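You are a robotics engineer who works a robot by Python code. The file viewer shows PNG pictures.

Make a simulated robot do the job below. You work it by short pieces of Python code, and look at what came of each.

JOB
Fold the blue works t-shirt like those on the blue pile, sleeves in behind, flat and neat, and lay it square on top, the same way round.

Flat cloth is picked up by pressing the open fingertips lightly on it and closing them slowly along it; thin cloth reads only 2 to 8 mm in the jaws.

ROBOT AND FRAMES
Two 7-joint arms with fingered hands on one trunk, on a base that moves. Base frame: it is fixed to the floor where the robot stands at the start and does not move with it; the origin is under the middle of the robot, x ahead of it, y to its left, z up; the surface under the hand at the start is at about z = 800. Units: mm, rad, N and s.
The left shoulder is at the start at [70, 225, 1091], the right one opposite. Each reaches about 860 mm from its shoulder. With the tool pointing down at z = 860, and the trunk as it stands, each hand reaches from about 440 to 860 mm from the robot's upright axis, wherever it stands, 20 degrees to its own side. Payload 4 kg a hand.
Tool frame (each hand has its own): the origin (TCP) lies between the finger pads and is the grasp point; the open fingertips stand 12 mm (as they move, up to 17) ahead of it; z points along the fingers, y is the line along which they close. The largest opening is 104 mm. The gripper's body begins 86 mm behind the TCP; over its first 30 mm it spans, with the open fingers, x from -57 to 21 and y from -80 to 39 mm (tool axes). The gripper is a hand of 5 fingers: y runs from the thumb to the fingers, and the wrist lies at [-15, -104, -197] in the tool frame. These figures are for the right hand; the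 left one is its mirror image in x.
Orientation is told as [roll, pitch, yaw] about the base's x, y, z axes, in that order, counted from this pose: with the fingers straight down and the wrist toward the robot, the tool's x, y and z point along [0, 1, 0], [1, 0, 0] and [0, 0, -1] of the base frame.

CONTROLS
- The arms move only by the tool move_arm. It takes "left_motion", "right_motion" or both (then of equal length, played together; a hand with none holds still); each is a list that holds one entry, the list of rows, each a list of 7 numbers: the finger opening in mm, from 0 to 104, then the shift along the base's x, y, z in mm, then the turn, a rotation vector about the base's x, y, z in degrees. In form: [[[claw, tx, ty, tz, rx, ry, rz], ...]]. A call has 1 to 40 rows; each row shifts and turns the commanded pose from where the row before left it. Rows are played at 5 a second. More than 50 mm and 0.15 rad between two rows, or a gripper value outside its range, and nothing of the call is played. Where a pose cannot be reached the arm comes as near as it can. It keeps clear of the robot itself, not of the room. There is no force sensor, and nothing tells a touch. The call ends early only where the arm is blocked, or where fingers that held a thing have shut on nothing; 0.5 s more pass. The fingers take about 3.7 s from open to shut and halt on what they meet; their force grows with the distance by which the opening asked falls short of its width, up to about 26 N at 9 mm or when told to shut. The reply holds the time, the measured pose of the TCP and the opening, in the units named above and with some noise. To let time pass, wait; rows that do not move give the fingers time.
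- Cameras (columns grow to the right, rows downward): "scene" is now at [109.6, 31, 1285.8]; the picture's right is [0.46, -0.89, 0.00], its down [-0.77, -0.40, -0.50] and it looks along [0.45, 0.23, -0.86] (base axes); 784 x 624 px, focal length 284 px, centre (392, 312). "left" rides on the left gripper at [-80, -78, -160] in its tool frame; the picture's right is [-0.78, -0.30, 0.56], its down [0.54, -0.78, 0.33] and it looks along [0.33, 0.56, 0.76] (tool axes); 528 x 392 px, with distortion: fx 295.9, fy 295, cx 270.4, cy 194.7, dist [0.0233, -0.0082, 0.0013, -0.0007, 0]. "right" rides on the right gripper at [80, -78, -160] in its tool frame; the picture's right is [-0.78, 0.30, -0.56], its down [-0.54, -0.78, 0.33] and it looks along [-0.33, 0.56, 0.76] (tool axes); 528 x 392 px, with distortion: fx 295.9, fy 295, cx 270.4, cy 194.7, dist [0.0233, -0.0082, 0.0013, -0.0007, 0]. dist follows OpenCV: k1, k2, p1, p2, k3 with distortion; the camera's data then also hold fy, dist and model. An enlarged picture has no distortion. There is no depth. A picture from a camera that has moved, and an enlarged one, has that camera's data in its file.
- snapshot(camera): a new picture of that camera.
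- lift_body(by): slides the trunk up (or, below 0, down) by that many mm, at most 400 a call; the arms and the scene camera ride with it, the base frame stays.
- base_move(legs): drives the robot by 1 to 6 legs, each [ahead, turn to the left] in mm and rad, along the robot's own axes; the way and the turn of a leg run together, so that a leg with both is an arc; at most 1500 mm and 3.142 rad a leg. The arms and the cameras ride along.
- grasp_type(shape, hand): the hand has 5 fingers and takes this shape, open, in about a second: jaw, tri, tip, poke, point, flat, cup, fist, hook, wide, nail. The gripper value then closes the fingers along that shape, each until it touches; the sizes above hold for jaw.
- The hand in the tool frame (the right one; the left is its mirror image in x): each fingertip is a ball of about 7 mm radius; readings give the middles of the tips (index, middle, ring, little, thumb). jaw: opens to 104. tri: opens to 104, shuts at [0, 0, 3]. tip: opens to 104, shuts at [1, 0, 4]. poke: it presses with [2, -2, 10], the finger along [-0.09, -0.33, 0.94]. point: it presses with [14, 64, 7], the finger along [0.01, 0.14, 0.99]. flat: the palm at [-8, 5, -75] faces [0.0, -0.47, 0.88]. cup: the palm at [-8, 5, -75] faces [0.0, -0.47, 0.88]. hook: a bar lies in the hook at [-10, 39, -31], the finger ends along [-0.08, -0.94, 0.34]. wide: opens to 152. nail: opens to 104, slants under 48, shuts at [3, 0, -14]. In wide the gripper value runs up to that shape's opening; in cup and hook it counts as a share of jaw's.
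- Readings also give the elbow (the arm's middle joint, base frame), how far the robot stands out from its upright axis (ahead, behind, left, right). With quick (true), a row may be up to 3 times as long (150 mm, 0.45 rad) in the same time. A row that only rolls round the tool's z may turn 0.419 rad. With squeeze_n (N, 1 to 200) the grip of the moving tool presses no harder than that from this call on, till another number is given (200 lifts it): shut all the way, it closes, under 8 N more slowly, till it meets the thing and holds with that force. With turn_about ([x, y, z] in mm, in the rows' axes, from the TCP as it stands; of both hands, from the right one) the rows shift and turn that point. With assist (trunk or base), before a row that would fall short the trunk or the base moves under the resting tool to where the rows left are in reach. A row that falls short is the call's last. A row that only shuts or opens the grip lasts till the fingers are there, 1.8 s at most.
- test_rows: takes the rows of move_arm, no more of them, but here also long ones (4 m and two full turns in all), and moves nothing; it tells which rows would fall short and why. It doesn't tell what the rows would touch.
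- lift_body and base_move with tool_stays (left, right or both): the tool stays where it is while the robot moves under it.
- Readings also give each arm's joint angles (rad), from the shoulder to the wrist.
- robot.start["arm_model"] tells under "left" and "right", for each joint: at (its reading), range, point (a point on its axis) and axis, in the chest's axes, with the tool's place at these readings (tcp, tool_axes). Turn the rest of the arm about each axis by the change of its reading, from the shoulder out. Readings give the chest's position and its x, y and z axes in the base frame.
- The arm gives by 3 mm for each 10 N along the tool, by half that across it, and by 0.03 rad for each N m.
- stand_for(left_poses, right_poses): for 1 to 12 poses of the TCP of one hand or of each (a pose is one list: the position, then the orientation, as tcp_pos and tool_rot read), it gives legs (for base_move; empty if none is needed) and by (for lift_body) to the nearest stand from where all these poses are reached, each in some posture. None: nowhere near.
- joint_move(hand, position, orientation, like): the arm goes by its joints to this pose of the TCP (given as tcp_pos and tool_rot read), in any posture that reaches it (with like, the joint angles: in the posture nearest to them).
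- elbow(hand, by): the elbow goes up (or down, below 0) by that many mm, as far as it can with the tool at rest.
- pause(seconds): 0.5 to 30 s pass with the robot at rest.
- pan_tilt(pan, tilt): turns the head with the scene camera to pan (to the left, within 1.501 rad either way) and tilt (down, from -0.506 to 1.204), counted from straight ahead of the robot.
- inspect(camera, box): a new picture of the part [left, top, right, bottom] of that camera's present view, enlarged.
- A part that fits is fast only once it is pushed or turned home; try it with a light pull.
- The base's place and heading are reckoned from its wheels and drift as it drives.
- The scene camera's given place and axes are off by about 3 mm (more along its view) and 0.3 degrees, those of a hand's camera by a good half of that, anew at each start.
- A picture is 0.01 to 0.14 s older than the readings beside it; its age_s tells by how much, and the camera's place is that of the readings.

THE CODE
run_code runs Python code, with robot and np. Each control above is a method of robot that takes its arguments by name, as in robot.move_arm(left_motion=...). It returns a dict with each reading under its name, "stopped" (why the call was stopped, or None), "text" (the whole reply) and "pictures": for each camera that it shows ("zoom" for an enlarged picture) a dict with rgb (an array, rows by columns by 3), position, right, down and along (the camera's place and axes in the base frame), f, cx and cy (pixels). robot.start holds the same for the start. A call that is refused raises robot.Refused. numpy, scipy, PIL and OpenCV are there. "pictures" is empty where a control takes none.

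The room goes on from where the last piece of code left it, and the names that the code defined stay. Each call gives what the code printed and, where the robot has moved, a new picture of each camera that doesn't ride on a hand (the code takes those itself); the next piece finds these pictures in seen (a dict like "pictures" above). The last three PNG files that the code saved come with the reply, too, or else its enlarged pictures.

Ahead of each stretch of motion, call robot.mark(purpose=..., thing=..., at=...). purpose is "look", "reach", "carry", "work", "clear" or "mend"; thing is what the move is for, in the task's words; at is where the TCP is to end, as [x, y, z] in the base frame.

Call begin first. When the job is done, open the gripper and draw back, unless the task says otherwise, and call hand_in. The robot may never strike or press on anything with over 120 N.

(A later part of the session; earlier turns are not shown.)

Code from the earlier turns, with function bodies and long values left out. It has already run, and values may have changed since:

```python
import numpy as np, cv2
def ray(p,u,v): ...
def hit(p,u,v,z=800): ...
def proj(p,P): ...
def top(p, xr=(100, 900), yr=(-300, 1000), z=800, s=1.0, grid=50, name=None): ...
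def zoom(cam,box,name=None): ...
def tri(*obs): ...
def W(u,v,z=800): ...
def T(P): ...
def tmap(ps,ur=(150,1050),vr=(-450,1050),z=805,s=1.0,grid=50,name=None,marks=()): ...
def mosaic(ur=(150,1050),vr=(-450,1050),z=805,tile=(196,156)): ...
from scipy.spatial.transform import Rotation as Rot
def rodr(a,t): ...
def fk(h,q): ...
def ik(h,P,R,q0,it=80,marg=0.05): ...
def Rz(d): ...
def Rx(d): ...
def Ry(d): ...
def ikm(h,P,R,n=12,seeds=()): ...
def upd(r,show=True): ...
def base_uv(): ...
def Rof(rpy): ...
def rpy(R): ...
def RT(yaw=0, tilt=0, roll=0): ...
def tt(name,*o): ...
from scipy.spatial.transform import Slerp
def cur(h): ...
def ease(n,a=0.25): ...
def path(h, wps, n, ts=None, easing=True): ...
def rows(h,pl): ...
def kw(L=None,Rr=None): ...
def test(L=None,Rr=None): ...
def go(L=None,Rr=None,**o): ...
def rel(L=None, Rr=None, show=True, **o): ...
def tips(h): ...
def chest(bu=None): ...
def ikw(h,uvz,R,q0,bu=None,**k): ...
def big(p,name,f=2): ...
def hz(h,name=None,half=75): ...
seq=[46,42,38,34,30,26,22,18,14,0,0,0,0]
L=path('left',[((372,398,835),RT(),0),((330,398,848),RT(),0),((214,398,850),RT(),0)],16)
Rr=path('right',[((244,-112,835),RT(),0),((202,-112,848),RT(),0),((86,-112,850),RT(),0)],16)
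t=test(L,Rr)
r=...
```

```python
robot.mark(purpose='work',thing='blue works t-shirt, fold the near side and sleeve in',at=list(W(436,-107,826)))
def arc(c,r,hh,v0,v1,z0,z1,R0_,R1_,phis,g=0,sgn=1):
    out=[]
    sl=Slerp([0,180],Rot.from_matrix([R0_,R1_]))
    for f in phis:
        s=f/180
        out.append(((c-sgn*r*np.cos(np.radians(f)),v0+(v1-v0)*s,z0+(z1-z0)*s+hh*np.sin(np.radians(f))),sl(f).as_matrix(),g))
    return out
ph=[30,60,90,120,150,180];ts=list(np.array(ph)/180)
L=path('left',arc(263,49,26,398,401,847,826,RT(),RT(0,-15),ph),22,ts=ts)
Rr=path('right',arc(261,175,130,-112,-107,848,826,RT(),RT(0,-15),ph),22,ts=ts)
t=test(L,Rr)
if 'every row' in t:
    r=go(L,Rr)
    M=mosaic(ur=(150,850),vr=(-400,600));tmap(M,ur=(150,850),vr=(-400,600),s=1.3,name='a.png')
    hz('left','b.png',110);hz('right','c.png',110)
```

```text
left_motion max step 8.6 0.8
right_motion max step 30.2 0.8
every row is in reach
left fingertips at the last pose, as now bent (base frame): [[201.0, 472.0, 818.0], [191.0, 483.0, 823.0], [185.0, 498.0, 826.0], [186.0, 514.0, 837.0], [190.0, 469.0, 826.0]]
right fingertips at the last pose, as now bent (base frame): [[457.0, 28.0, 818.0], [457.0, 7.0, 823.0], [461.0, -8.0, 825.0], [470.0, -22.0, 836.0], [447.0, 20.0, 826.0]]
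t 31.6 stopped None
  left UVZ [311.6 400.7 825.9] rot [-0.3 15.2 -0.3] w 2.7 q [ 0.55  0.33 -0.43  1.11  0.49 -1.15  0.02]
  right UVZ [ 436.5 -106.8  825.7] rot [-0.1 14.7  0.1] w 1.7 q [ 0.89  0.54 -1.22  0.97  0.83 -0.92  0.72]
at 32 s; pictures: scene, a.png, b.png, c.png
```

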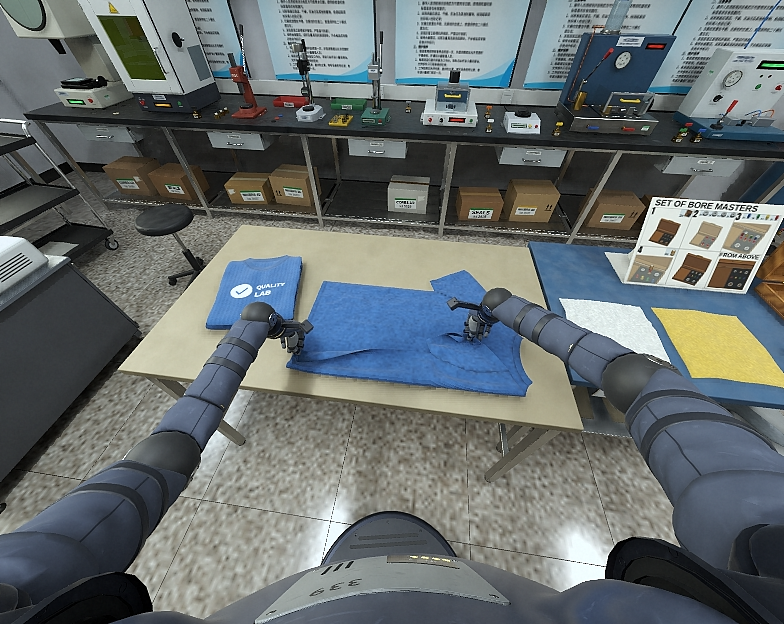

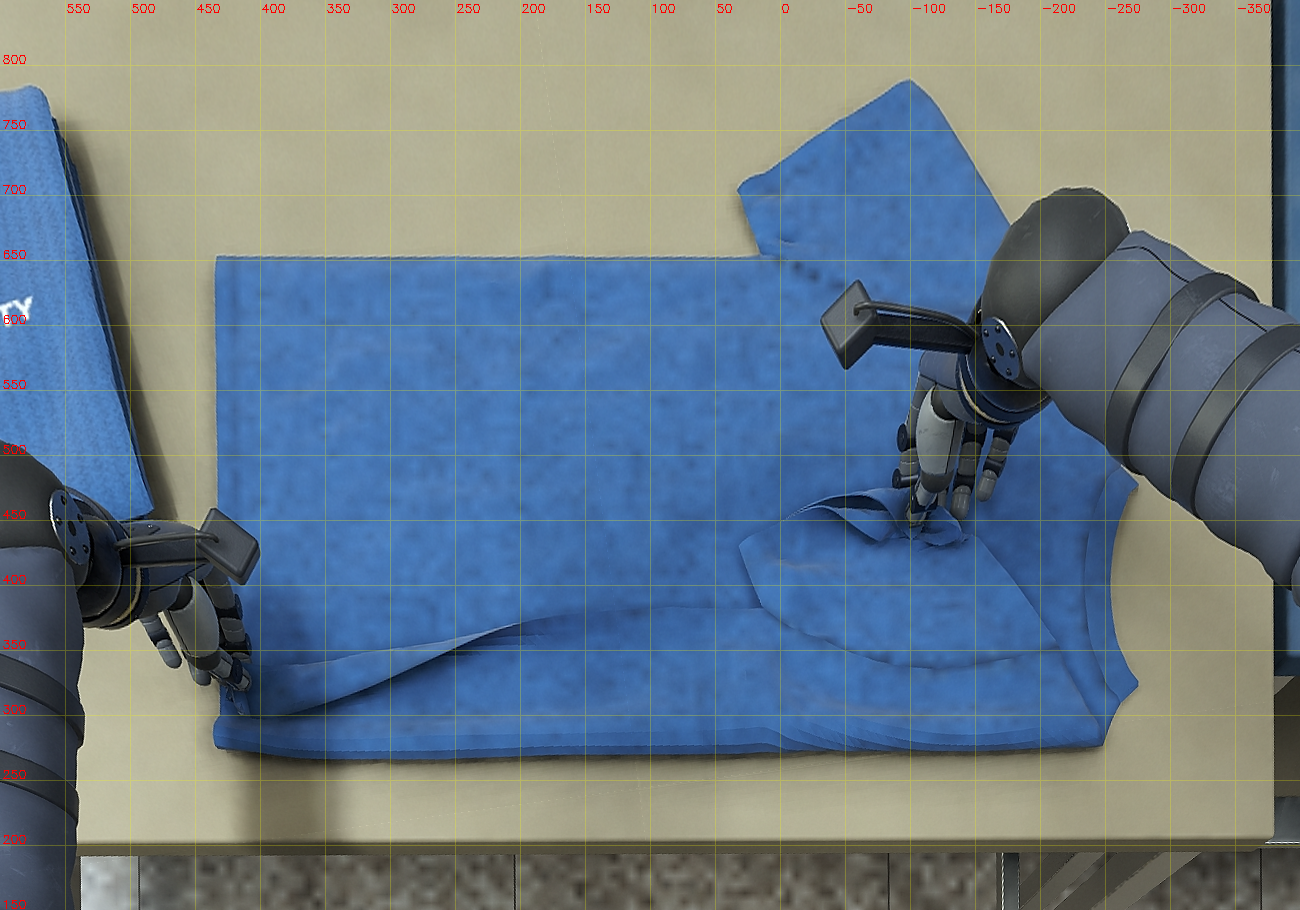

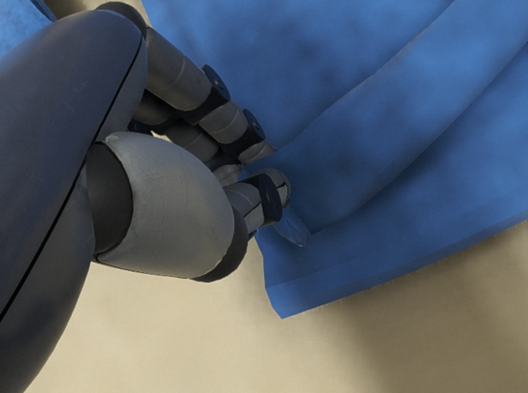

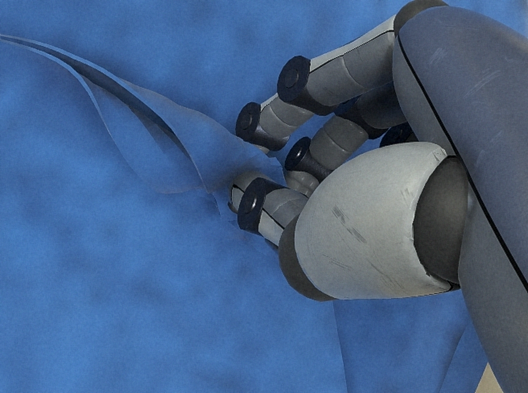

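```python
robot.mark(purpose='clear',thing='blue works t-shirt, near side',at=list(W(392,401,890)))
seq=[(14,0,0,0),(22,6,0,0),(30,8,0,1),(36,11,0,1),(40,14,0,1),(40,14,0,3),(44,12,0,10),(48,10,0,22),(48,6,0,26)]
r=rel(seq,seq)
M=mosaic(ur=(150,850),vr=(-400,600));tmap(M,ur=(150,850),vr=(-400,600),s=1.3,name='a.png')
big(robot.snapshot(camera='left')['pictures']['left'],'b.png');big(robot.snapshot(camera='right')['pictures']['right'],'c.png')
```

```text
t 34.9 stopped None
  left UVZ [392.2 400.8 891.2] rot [-0.3 15.1 -0.3] w 47.6 q [ 0.85  0.22 -0.44  0.78  0.49 -1.17 -0.06]
  right UVZ [ 517.  -107.6  890.1] rot [ 0.  14.7  0.2] w 46.2 q [ 1.1   0.33 -1.13  0.49  0.98 -0.94  0.37]
at 35 s; pictures: scene, a.png, b.png, c.png
```

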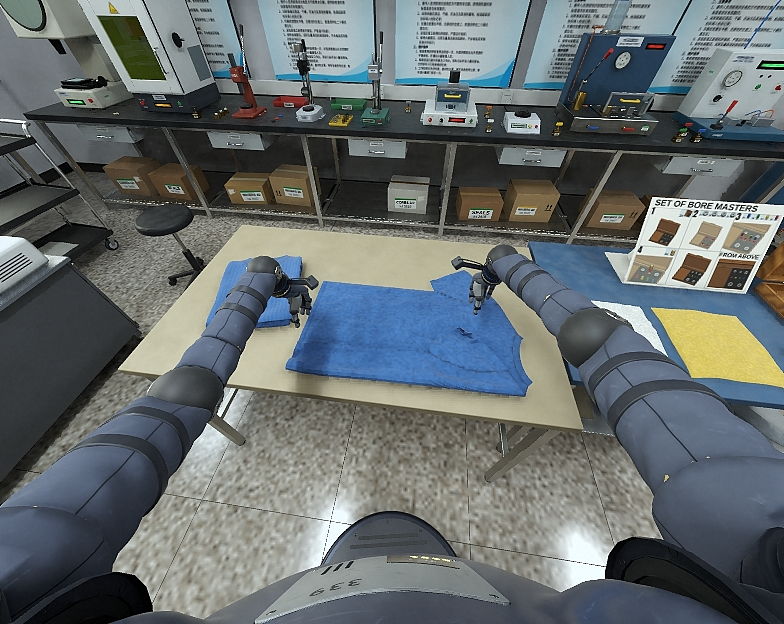

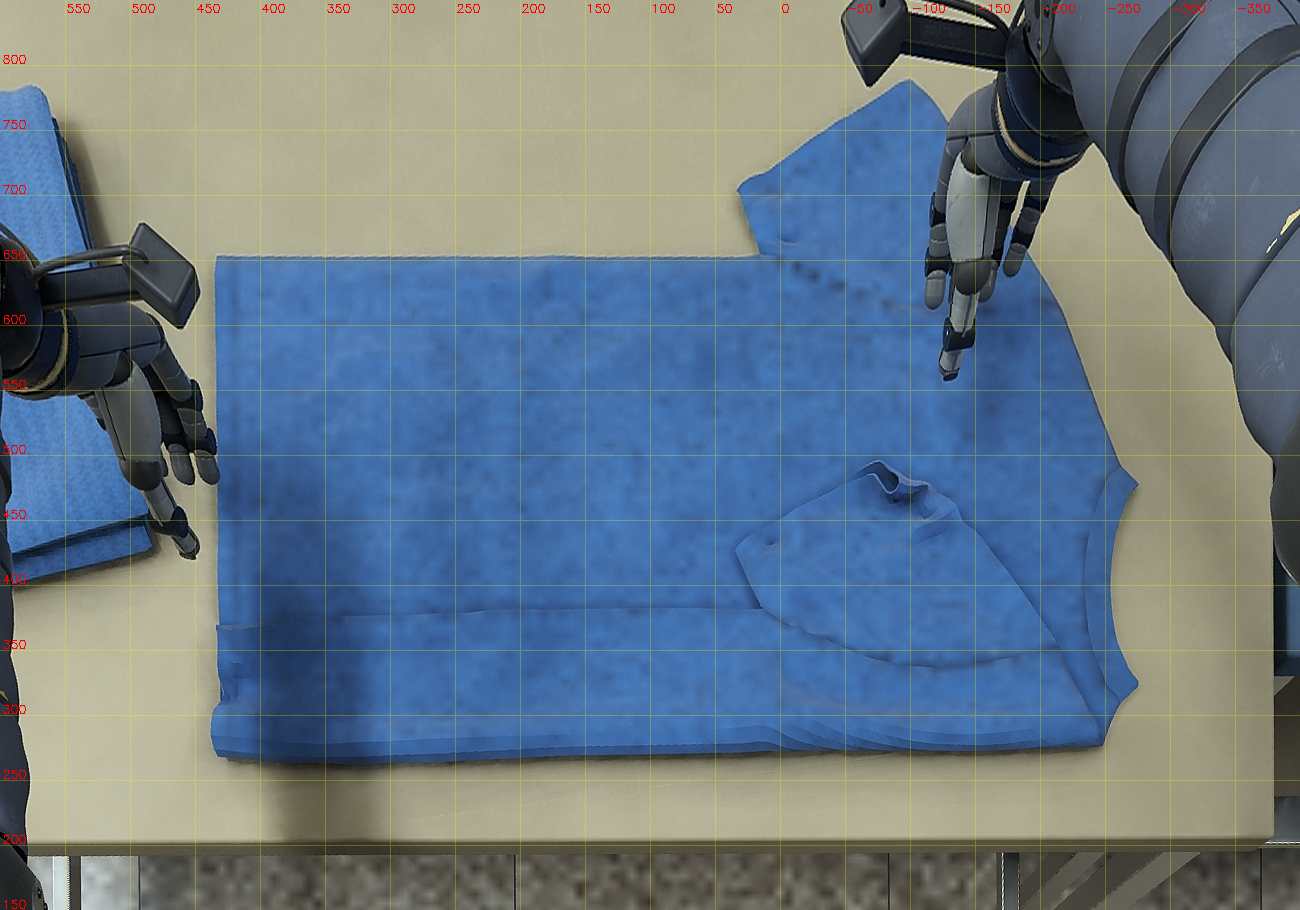

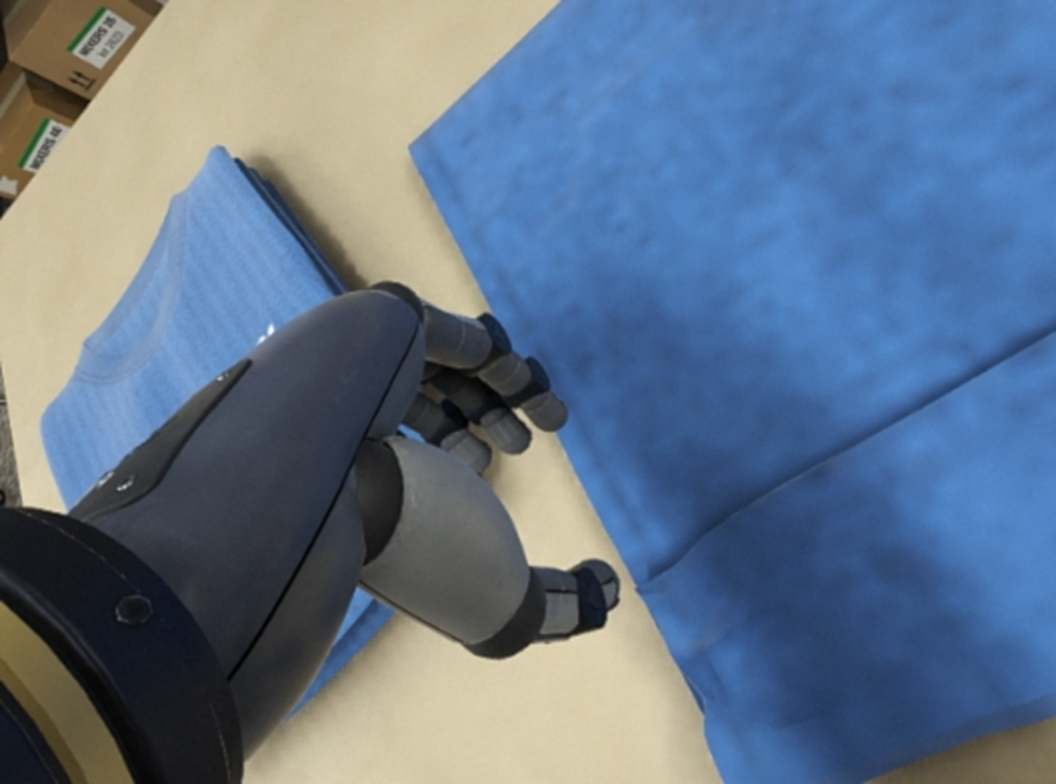

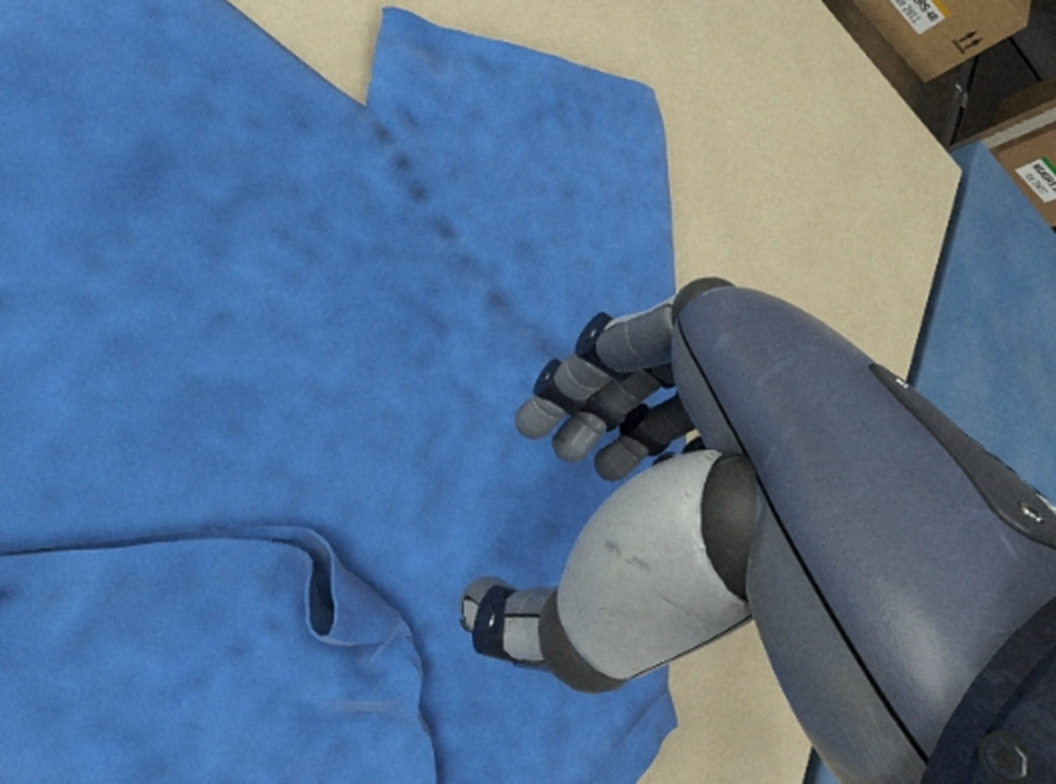

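```python
c1=zoom('right',[110,230,250,350],'a.png')
c2=zoom('scene',[430,305,510,365],'b.png')
c3=zoom('scene',[275,325,355,385],'c.png')
```

```text
at 35 s; pictures: a.png, b.png, c.png
```

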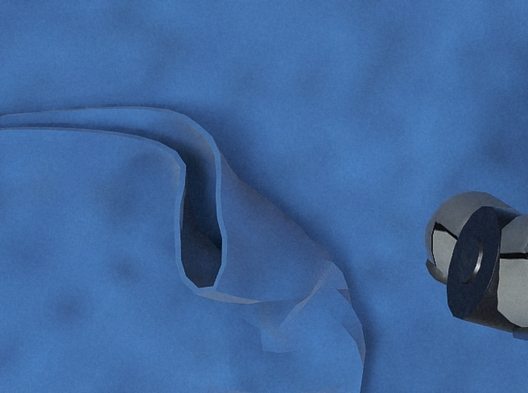

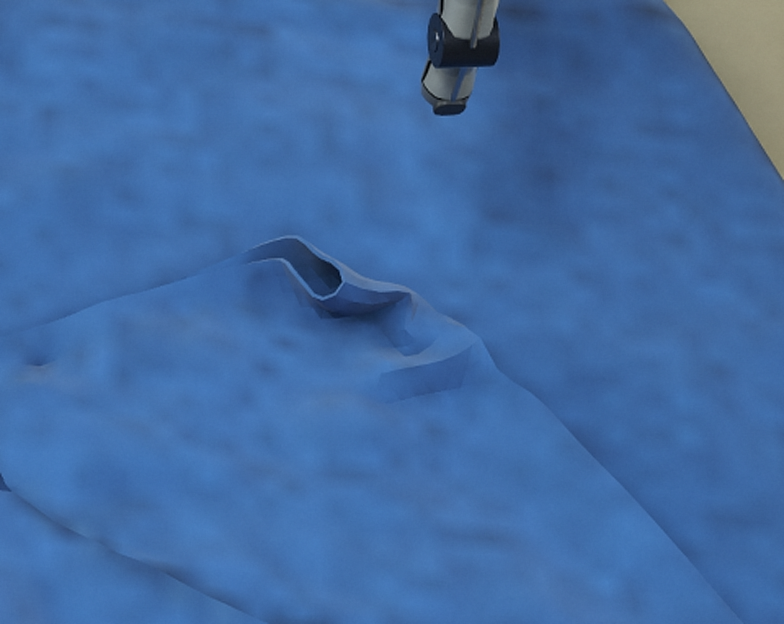

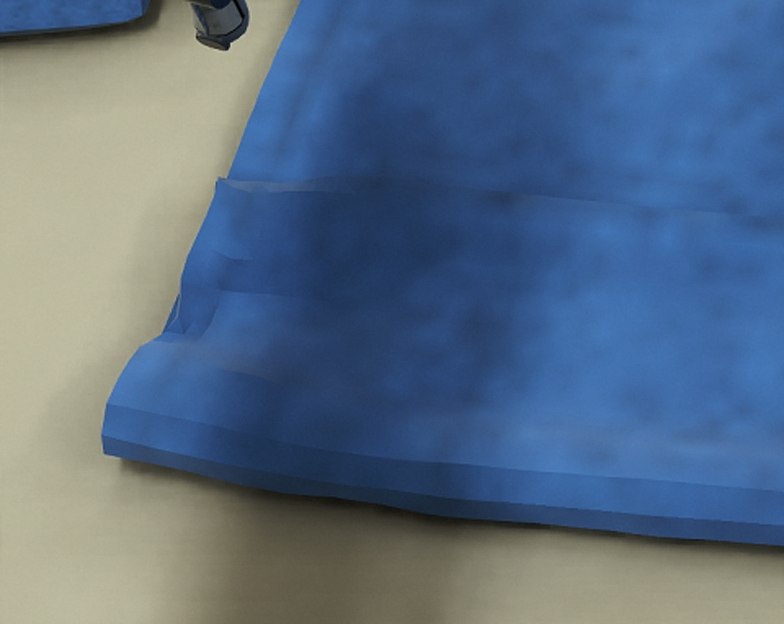

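```python
tt('tip',(c1,200,293),(c2,324,299))
tt('corner',(c1,331,262),(c2,410,293))
tt('top',(c1,215,150),(c2,297,237))
for nm,uv in dict(a=(0,122),b=(150,107),c=(365,350)).items(): print(nm,T(hit(c1,*uv,z=810)).round(0))
```

```text
tip [448.4 -81.7 834.5] [2.6 2.6]
corner [ 464.  -110.3  822.3] [1.2 1.2]
top [475.1 -72.  830.4] [0.1 0.1]
a [460. -31. 810.]
b [477. -57. 810.]
c [ 448. -135.  810.]
at 35 s; pictures: none, as the robot has not moved
```

```python
robot.mark(purpose='reach',thing='blue works t-shirt, far side',at=list(W(618,408,835)))
r=upd(robot.lift_body(by=-110,tool_stays='both'))
r=upd(robot.base_move(legs=[[195,0.0]],tool_stays='right'))
print(base_uv())
M=mosaic(ur=(150,850),vr=(-400,600));tmap(M,ur=(150,850),vr=(-400,600),s=1.3,name='a.png');
```

```text
t 37.0 stopped None
  left UVZ [392.6 400.9 891.1] rot [-0.3 15.1 -0.3] w 47.6 q [ 0.92  0.28 -0.42  1.03  0.52 -1.46  0.02]
  right UVZ [ 517.  -107.5  890.6] rot [ 0.  14.7  0.1] w 46.2 q [ 1.22  0.5  -1.17  0.85  1.01 -1.19  0.52]
t 41.8 stopped None
  left UVZ [584.6 437.6 889.8] rot [-0.3 15.1 -0.3] w 47.6 q [ 0.92  0.28 -0.42  1.04  0.52 -1.46  0.01]
  right UVZ [ 517.8 -106.3  889.5] rot [ 0.  14.8  0.1] w 46.2 q [ 0.97  1.03 -1.16  1.87  0.93 -1.32  1.01]
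(array([-36. ,  82.8]), np.float64(10.9), 1220.1)
at 42 s; pictures: scene, a.png
```

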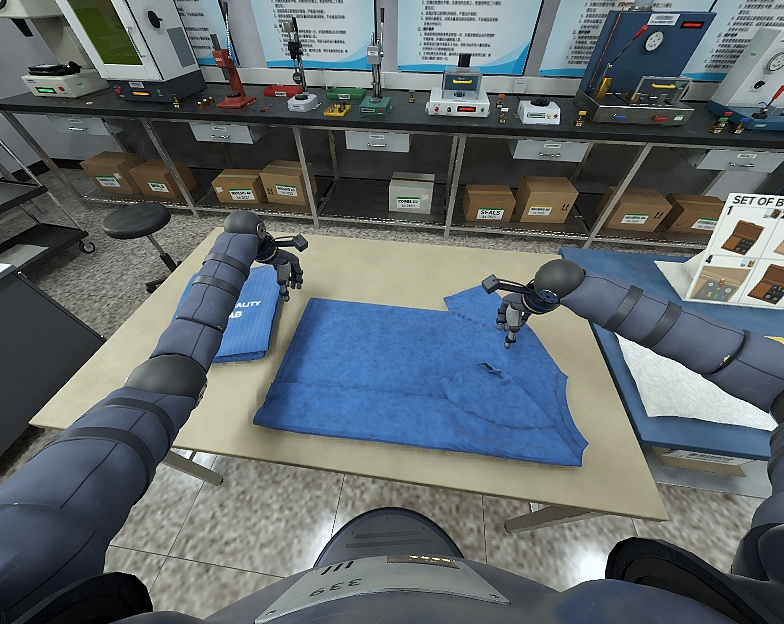

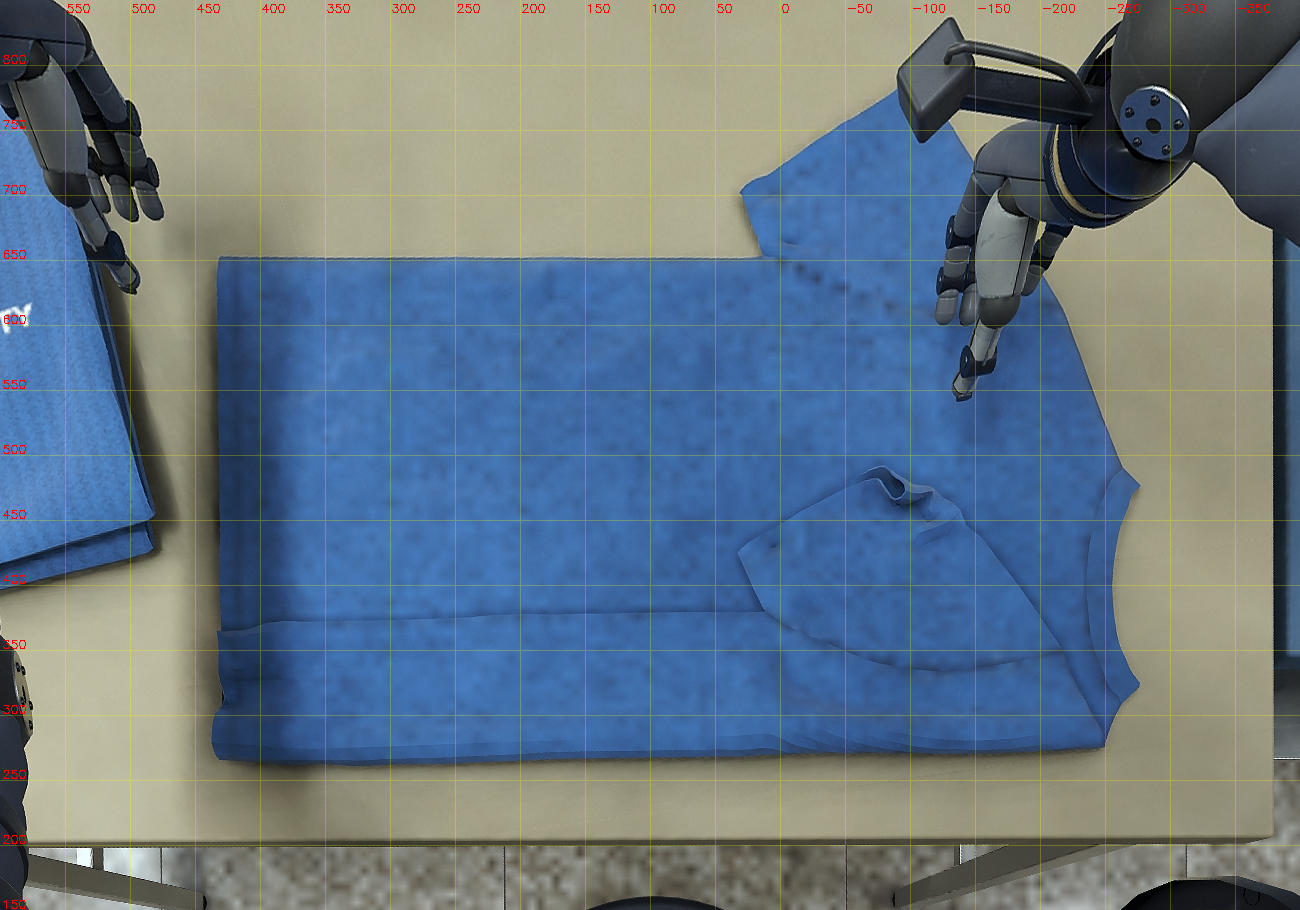

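```python
robot.mark(purpose='mend',thing='blue works t-shirt, curled sleeve tip',at=list(W(610,-92,848)))
Rr=path('right',[((472,-92,862),RT(0,2),62),((463,-90,836),RT(0,8),64),((472,-90,828.5),RT(0,8),64),((560,-90,828.5),RT(0,8),64),((610,-92,848),RT(0,4),56)],22,ts=[.25,.38,.46,.85,1])
L=path('left',[((612,412,865),RT(),44),((618,408,835),RT(),44)],22,ts=[.6,1])
t=test(L,Rr)
if 'every row' in t:
    r=go(L,Rr)
    c2=zoom('scene',[430,320,560,420],'a.png')
    ql=robot.snapshot(camera='left')['pictures']['left'];big(ql,'b.png')
```

```text
left_motion max step 4.4 1.4
right_motion max step 15.8 3.6
every row is in reach
left fingertips at the last pose, as now bent (base frame): [[514.0, 564.0, 831.0], [509.0, 581.0, 831.0], [506.0, 596.0, 835.0], [503.0, 611.0, 847.0], [452.0, 553.0, 832.0]]
right fingertips at the last pose, as now bent (base frame): [[640.0, 93.0, 847.0], [645.0, 77.0, 847.0], [650.0, 60.0, 851.0], [654.0, 46.0, 863.0], [581.0, 69.0, 843.0]]
t 46.7 stopped None
  left UVZ [617.7 408.  835.3] rot [ 0.2 -0.2  0.1] w 45.6 q [ 0.76  0.24 -0.42  1.09  0.42 -1.09  0.07]
  right UVZ [609.9 -92.2 848.4] rot [-0.2 -4.4  0.2] w 56.4 q [ 0.92  0.92 -1.24  1.67  0.51 -1.03  1.15]
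at 47 s; pictures: scene, a.png, b.png
```

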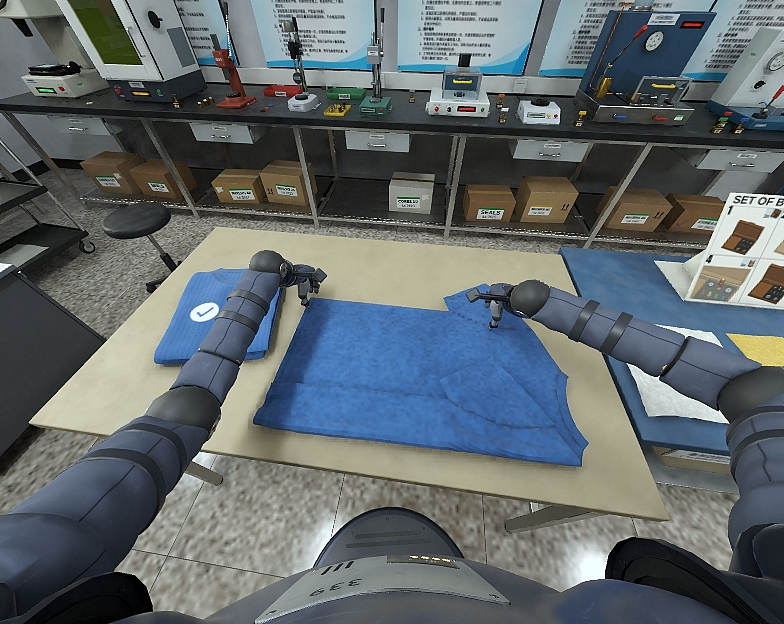

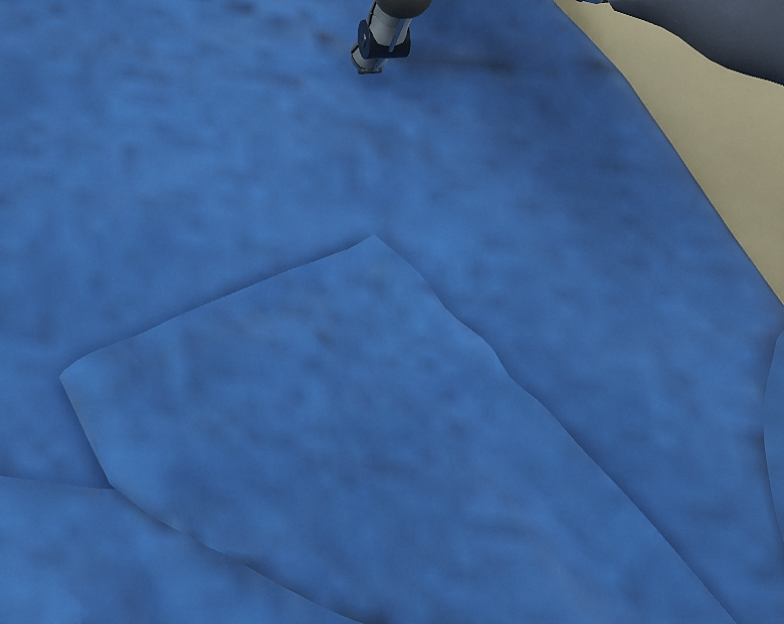

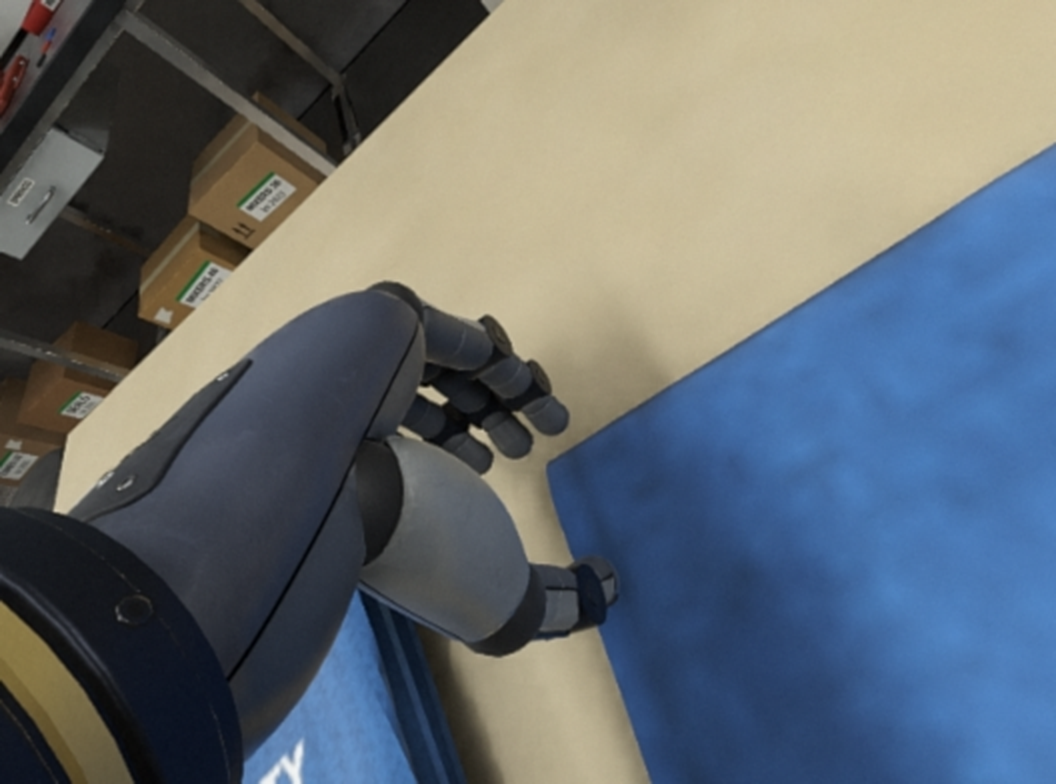

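```python
qr=robot.snapshot(camera='right')['pictures']['right']
print(T(hit(ql,274.5,231,804)).round(1))
tmap([qr],ur=(600,860),vr=(-250,100),z=804,s=2.5,grid=20,name='a.png')
tmap([ql],ur=(520,720),vr=(280,500),z=804,s=3,grid=20,name='b.png');
```

```text
[649.1 420.5 804. ]
at 47 s; pictures: a.png, b.png
```

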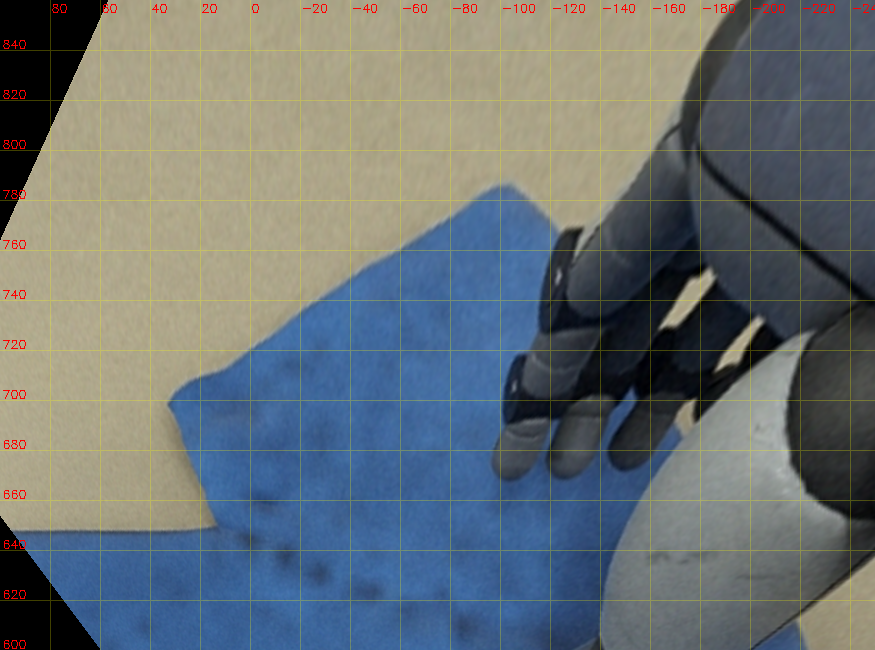

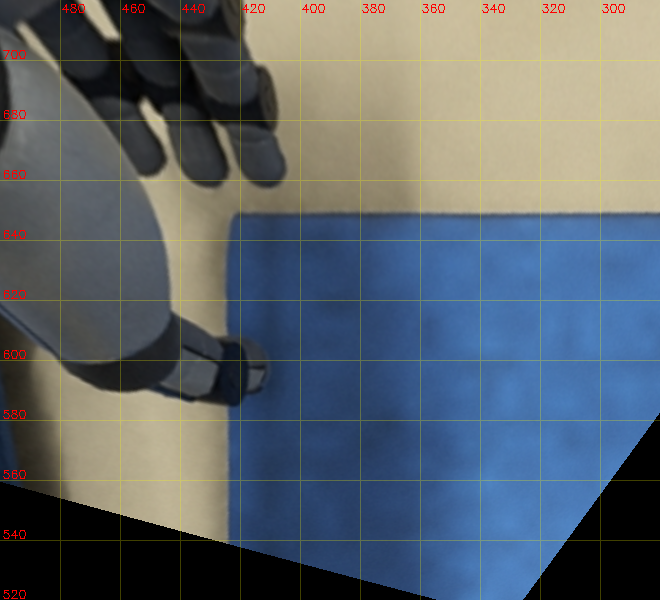

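```python
robot.mark(purpose='reach',thing='blue works t-shirt, far hem corner and sleeve',at=list(W(746,-97,811)))
Rr=path('right',[((715,-96,845),RT(),44),((745,-97,826),RT(),44),((746,-97,810.5),RT(),44)],13,ts=[.6,.85,1])
L=path('left',[((614.5,402,826),RT(),44),((614,402,810.5),RT(),44)],13,ts=[.8,1])
t=test(L,Rr)
if 'every row' in t:
    r=go(L,Rr);print(tips('left'),tips('right'))
    hz('left','a.png');hz('right','b.png')
```

```text
left_motion max step 6.1 0.0
right_motion max step 16.7 0.7
every row is in reach
left fingertips at the last pose, as now bent (base frame): [[510.0, 557.0, 807.0], [505.0, 573.0, 807.0], [502.0, 589.0, 811.0], [500.0, 604.0, 822.0], [451.0, 547.0, 808.0]]
right fingertips at the last pose, as now bent (base frame): [[776.0, 127.0, 806.0], [780.0, 110.0, 806.0], [785.0, 94.0, 810.0], [792.0, 80.0, 822.0], [709.0, 102.0, 808.0]]
t 49.8 stopped None
  left UVZ [613.7 402.3 812.2] rot [-0.3  0.2  0.1] w 45.2 q [ 0.73  0.23 -0.42  1.06  0.41 -1.04  0.06]
  right UVZ [746.2 -96.4 813.4] rot [ 0.4  0.3 -0.1] w 43.9 q [ 1.1   0.5  -1.23  0.75  0.87 -0.76  0.59]
[[642.4 397.  808.1]
 [642.9 412.8 807.9]
 [643.  429.4 812.8]
 [646.1 444.4 824.2]
 [583.2 402.1 809.9]] [[ 775.6  -90.4  808.9]
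 [ 775.5 -107.   808.4]
 [ 777.2 -124.3  812.1]
 [ 778.3 -139.8  825.2]
 [ 716.1  -96.1  810.5]]
at 50 s; pictures: scene, a.png, b.png
```

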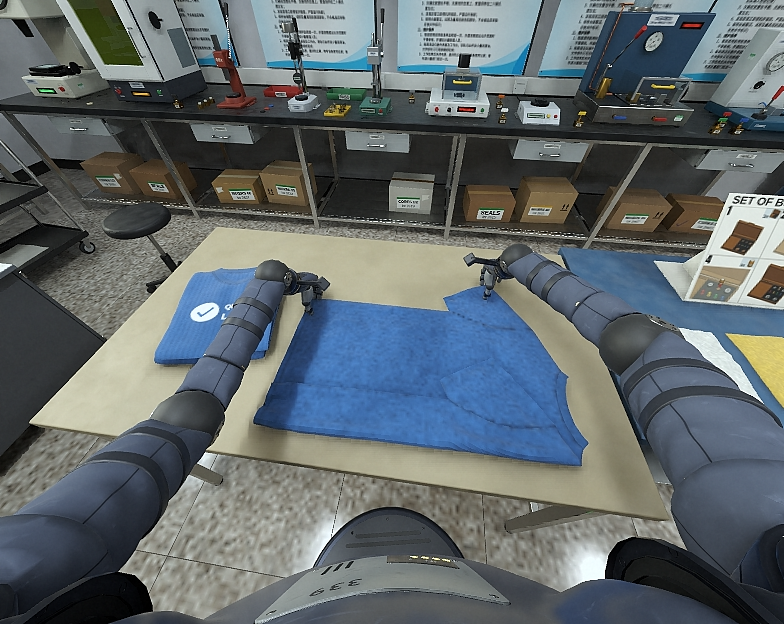

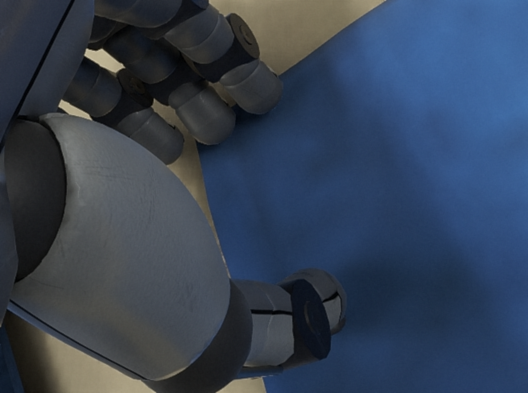

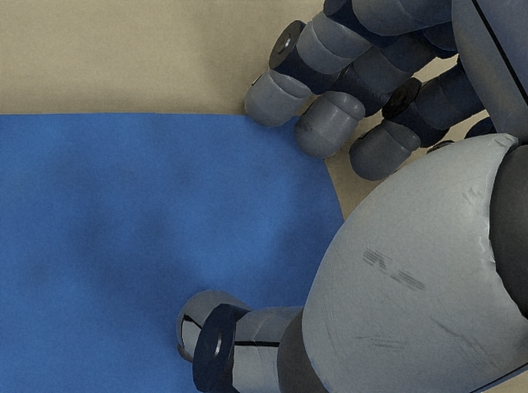

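```python
robot.mark(purpose='work',thing='blue works t-shirt, pinch the far side',at=list(W(724,-97,812)))
seq=[(40,-2,0,0),(36,-2,0,0),(32,-2,0,0),(28,-2,0,0),(24,-2,0,0),(20,-2,0,0),(16,-2,0,0),(13,-2,0,0),(0,-3,0,0),(0,-3,0,0),(0,0,0,0),(0,0,0,0)]
r=rel(seq,seq)
print(r['left_fingertips'],r['right_fingertips'])
hz('left','a.png');hz('right','b.png');
```

```text
t 53.0 stopped None
  left UVZ [592.  402.4 811.8] rot [-0.4  0.1  0.2] w 5.4 q [ 0.66  0.26 -0.41  1.18  0.41 -1.09  0.09]
  right UVZ [723.4 -95.  812. ] rot [ 0.4  0.3 -0.1] w 6.1 q [ 1.06  0.58 -1.24  0.94  0.8  -0.81  0.71]
[[-9.2, 9.8, 4.2], [10.9, 9.7, 2.4], [27.1, 5.5, -0.3], [43.0, 7.2, -12.0], [-2.3, -3.5, 1.2]] [[5.8, 11.3, 3.8], [-11.2, 7.7, 2.9], [-28.1, 5.6, 1.1], [-43.3, 8.2, -12.9], [0.0, -0.3, -1.3]]
at 53 s; pictures: scene, a.png, b.png
```

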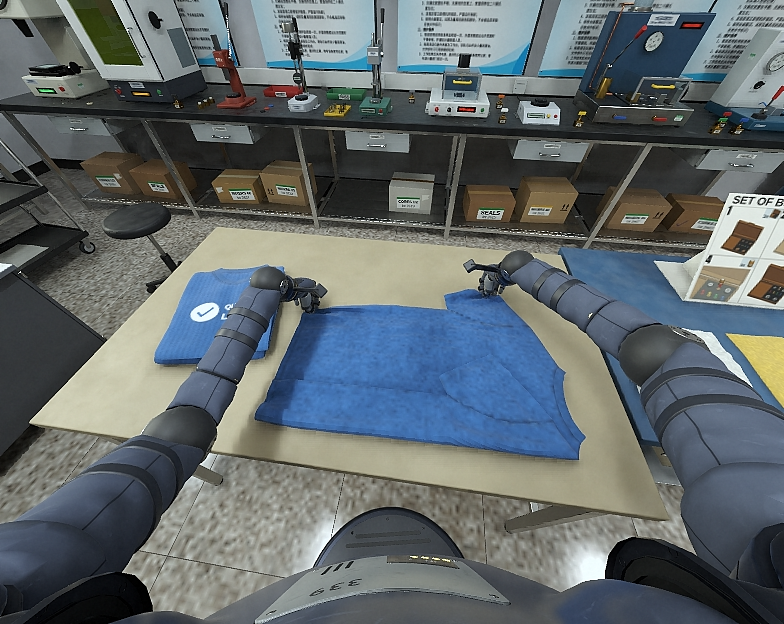

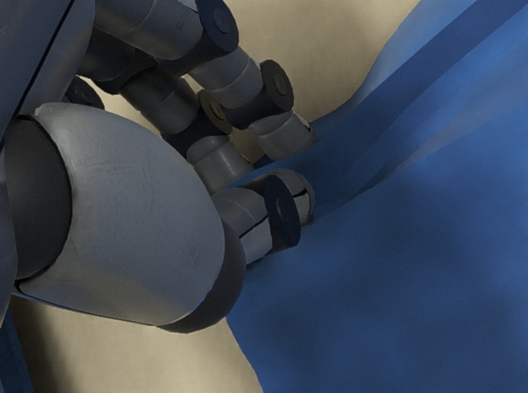

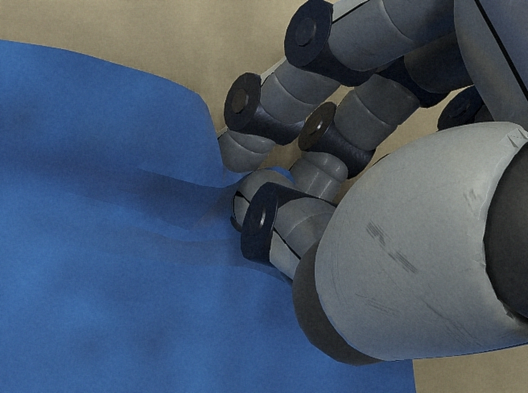

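```python
M=mosaic(ur=(150,850),vr=(-400,600));raw=tmap(M,ur=(150,850),vr=(-400,600),s=1.3,name='a.png')
def outline(M,ur=(200,850),vr=(-330,470),z=805,vs=range(400,-260,-50)):
    raw=tmap(M,ur=ur,vr=vr,z=z,s=1,grid=0).astype(int)
    m=(raw[...,2]-raw[...,0]>45)&(raw[...,2]>70)
    m=cv2.morphologyEx(m.astype(np.uint8),cv2.MORPH_OPEN,np.ones((3,3),np.uint8))>0
    for v in vs:
        c=m[:,vr[1]-v];i=np.where(c)[0]
        if len(i): print('V',v,'U',ur[1]-i.max(),ur[1]-i.min(),'w',i.max()-i.min())
    return m
outline(M);
```

```text
V 400 U 276 588 w 312
V 350 U 271 625 w 354
V 300 U 272 635 w 363
V 250 U 273 645 w 372
V 200 U 275 651 w 376
V 150 U 277 654 w 377
V 100 U 278 655 w 377
V 50 U 279 656 w 377
V 0 U 281 728 w 447
V -50 U 282 752 w 470
V -100 U 283 718 w 435
V -150 U 283 722 w 439
V -200 U 285 641 w 356
V -250 U 299 525 w 226
at 54 s; pictures: a.png
```

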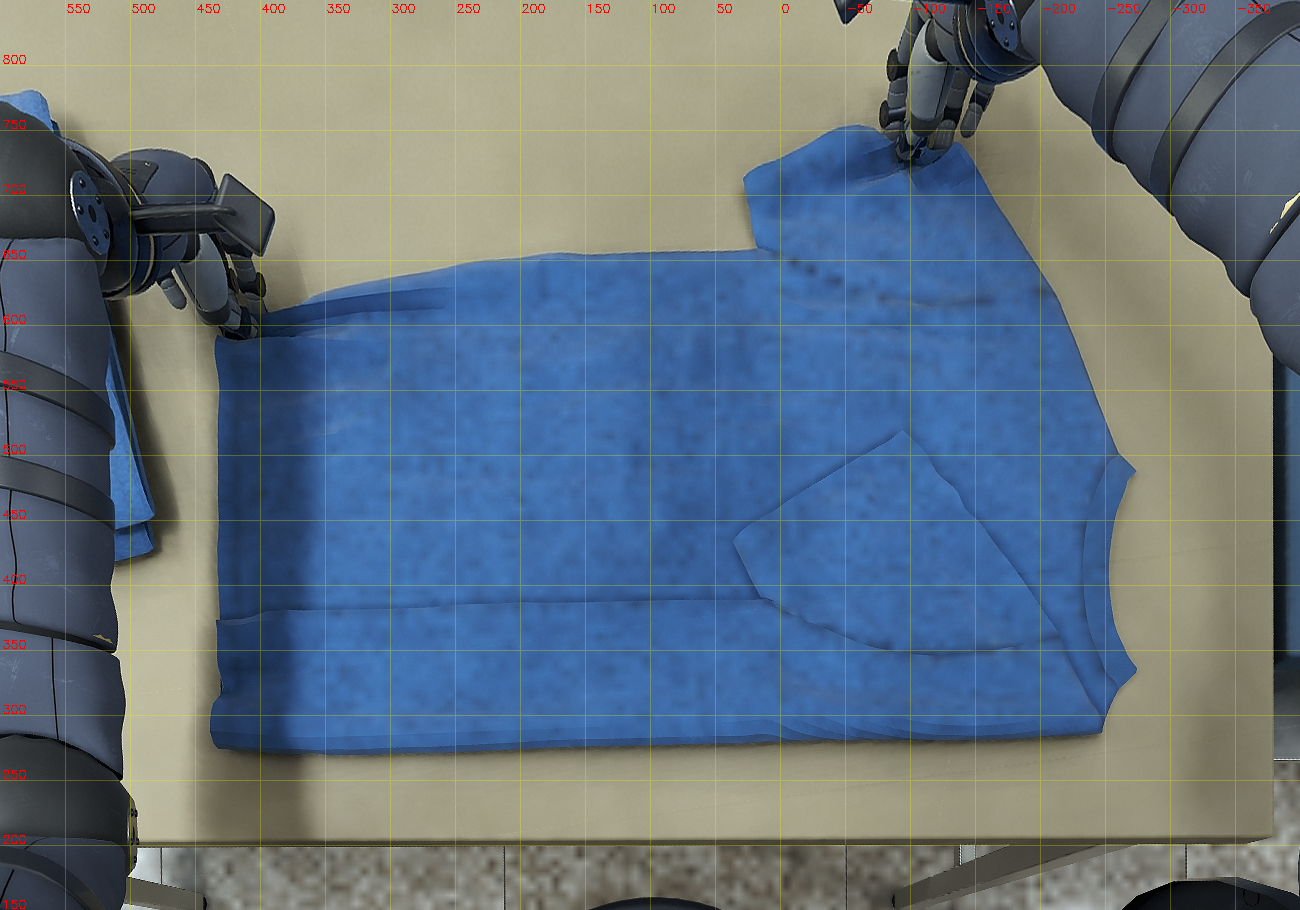

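```python
robot.mark(purpose='work',thing='blue works t-shirt, fold the far side and sleeve in',at=list(W(404,-95,832)))
ph=[20,40,60,90,120,150,180];ts=list(np.array(ph)/180)
L=path('left',arc(550,42,30,402,402,812,827,RT(),RT(0,5),ph,sgn=-1),23,ts=ts)
Rr=path('right',arc(563.5,159.5,125,-95,-95,812,832,RT(),RT(0,5),ph,sgn=-1),23,ts=ts)
t=test(L,Rr)
if 'every row' in t:
    r=go(L,Rr)
    M=mosaic(ur=(150,850),vr=(-400,600));tmap(M,ur=(150,850),vr=(-400,600),s=1.3,z=810,name='a.png');outline(M,z=810)
    hz('left','b.png',110);hz('right','c.png',110)
```

```text
left_motion max step 7.0 0.3
right_motion max step 26.0 0.3
every row is in reach
left fingertips at the last pose, as now bent (base frame): [[391.0, 520.0, 823.0], [386.0, 539.0, 824.0], [376.0, 553.0, 826.0], [372.0, 568.0, 839.0], [376.0, 522.0, 825.0]]
right fingertips at the last pose, as now bent (base frame): [[419.0, 31.0, 828.0], [427.0, 9.0, 829.0], [426.0, -8.0, 830.0], [432.0, -22.0, 843.0], [417.0, 19.0, 832.0]]
t 59.1 stopped None
  left UVZ [508.3 402.1 826. ] rot [ 0.4 -4.6 -0.3] w 5.1 q [ 0.37  0.41 -0.35  1.66  0.38 -1.14  0.19]
  right UVZ [404.1 -96.  830.7] rot [-0.3 -5.  -0.2] w 0.0 q [ 0.65  1.18 -1.39  2.32  0.08 -1.27  1.61]
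V 400 U 275 489 w 214
V 350 U 270 555 w 285
V 300 U 270 556 w 286
V 250 U 271 557 w 286
V 200 U 273 557 w 284
V 150 U 275 557 w 282
V 100 U 276 558 w 282
V 50 U 278 557 w 279
V 0 U 282 559 w 277
V -50 U 281 559 w 278
V -100 U 281 558 w 277
V -150 U 283 560 w 277
V -200 U 283 559 w 276
V -250 U 306 512 w 206
at 59 s; pictures: scene, a.png, b.png, c.png
```

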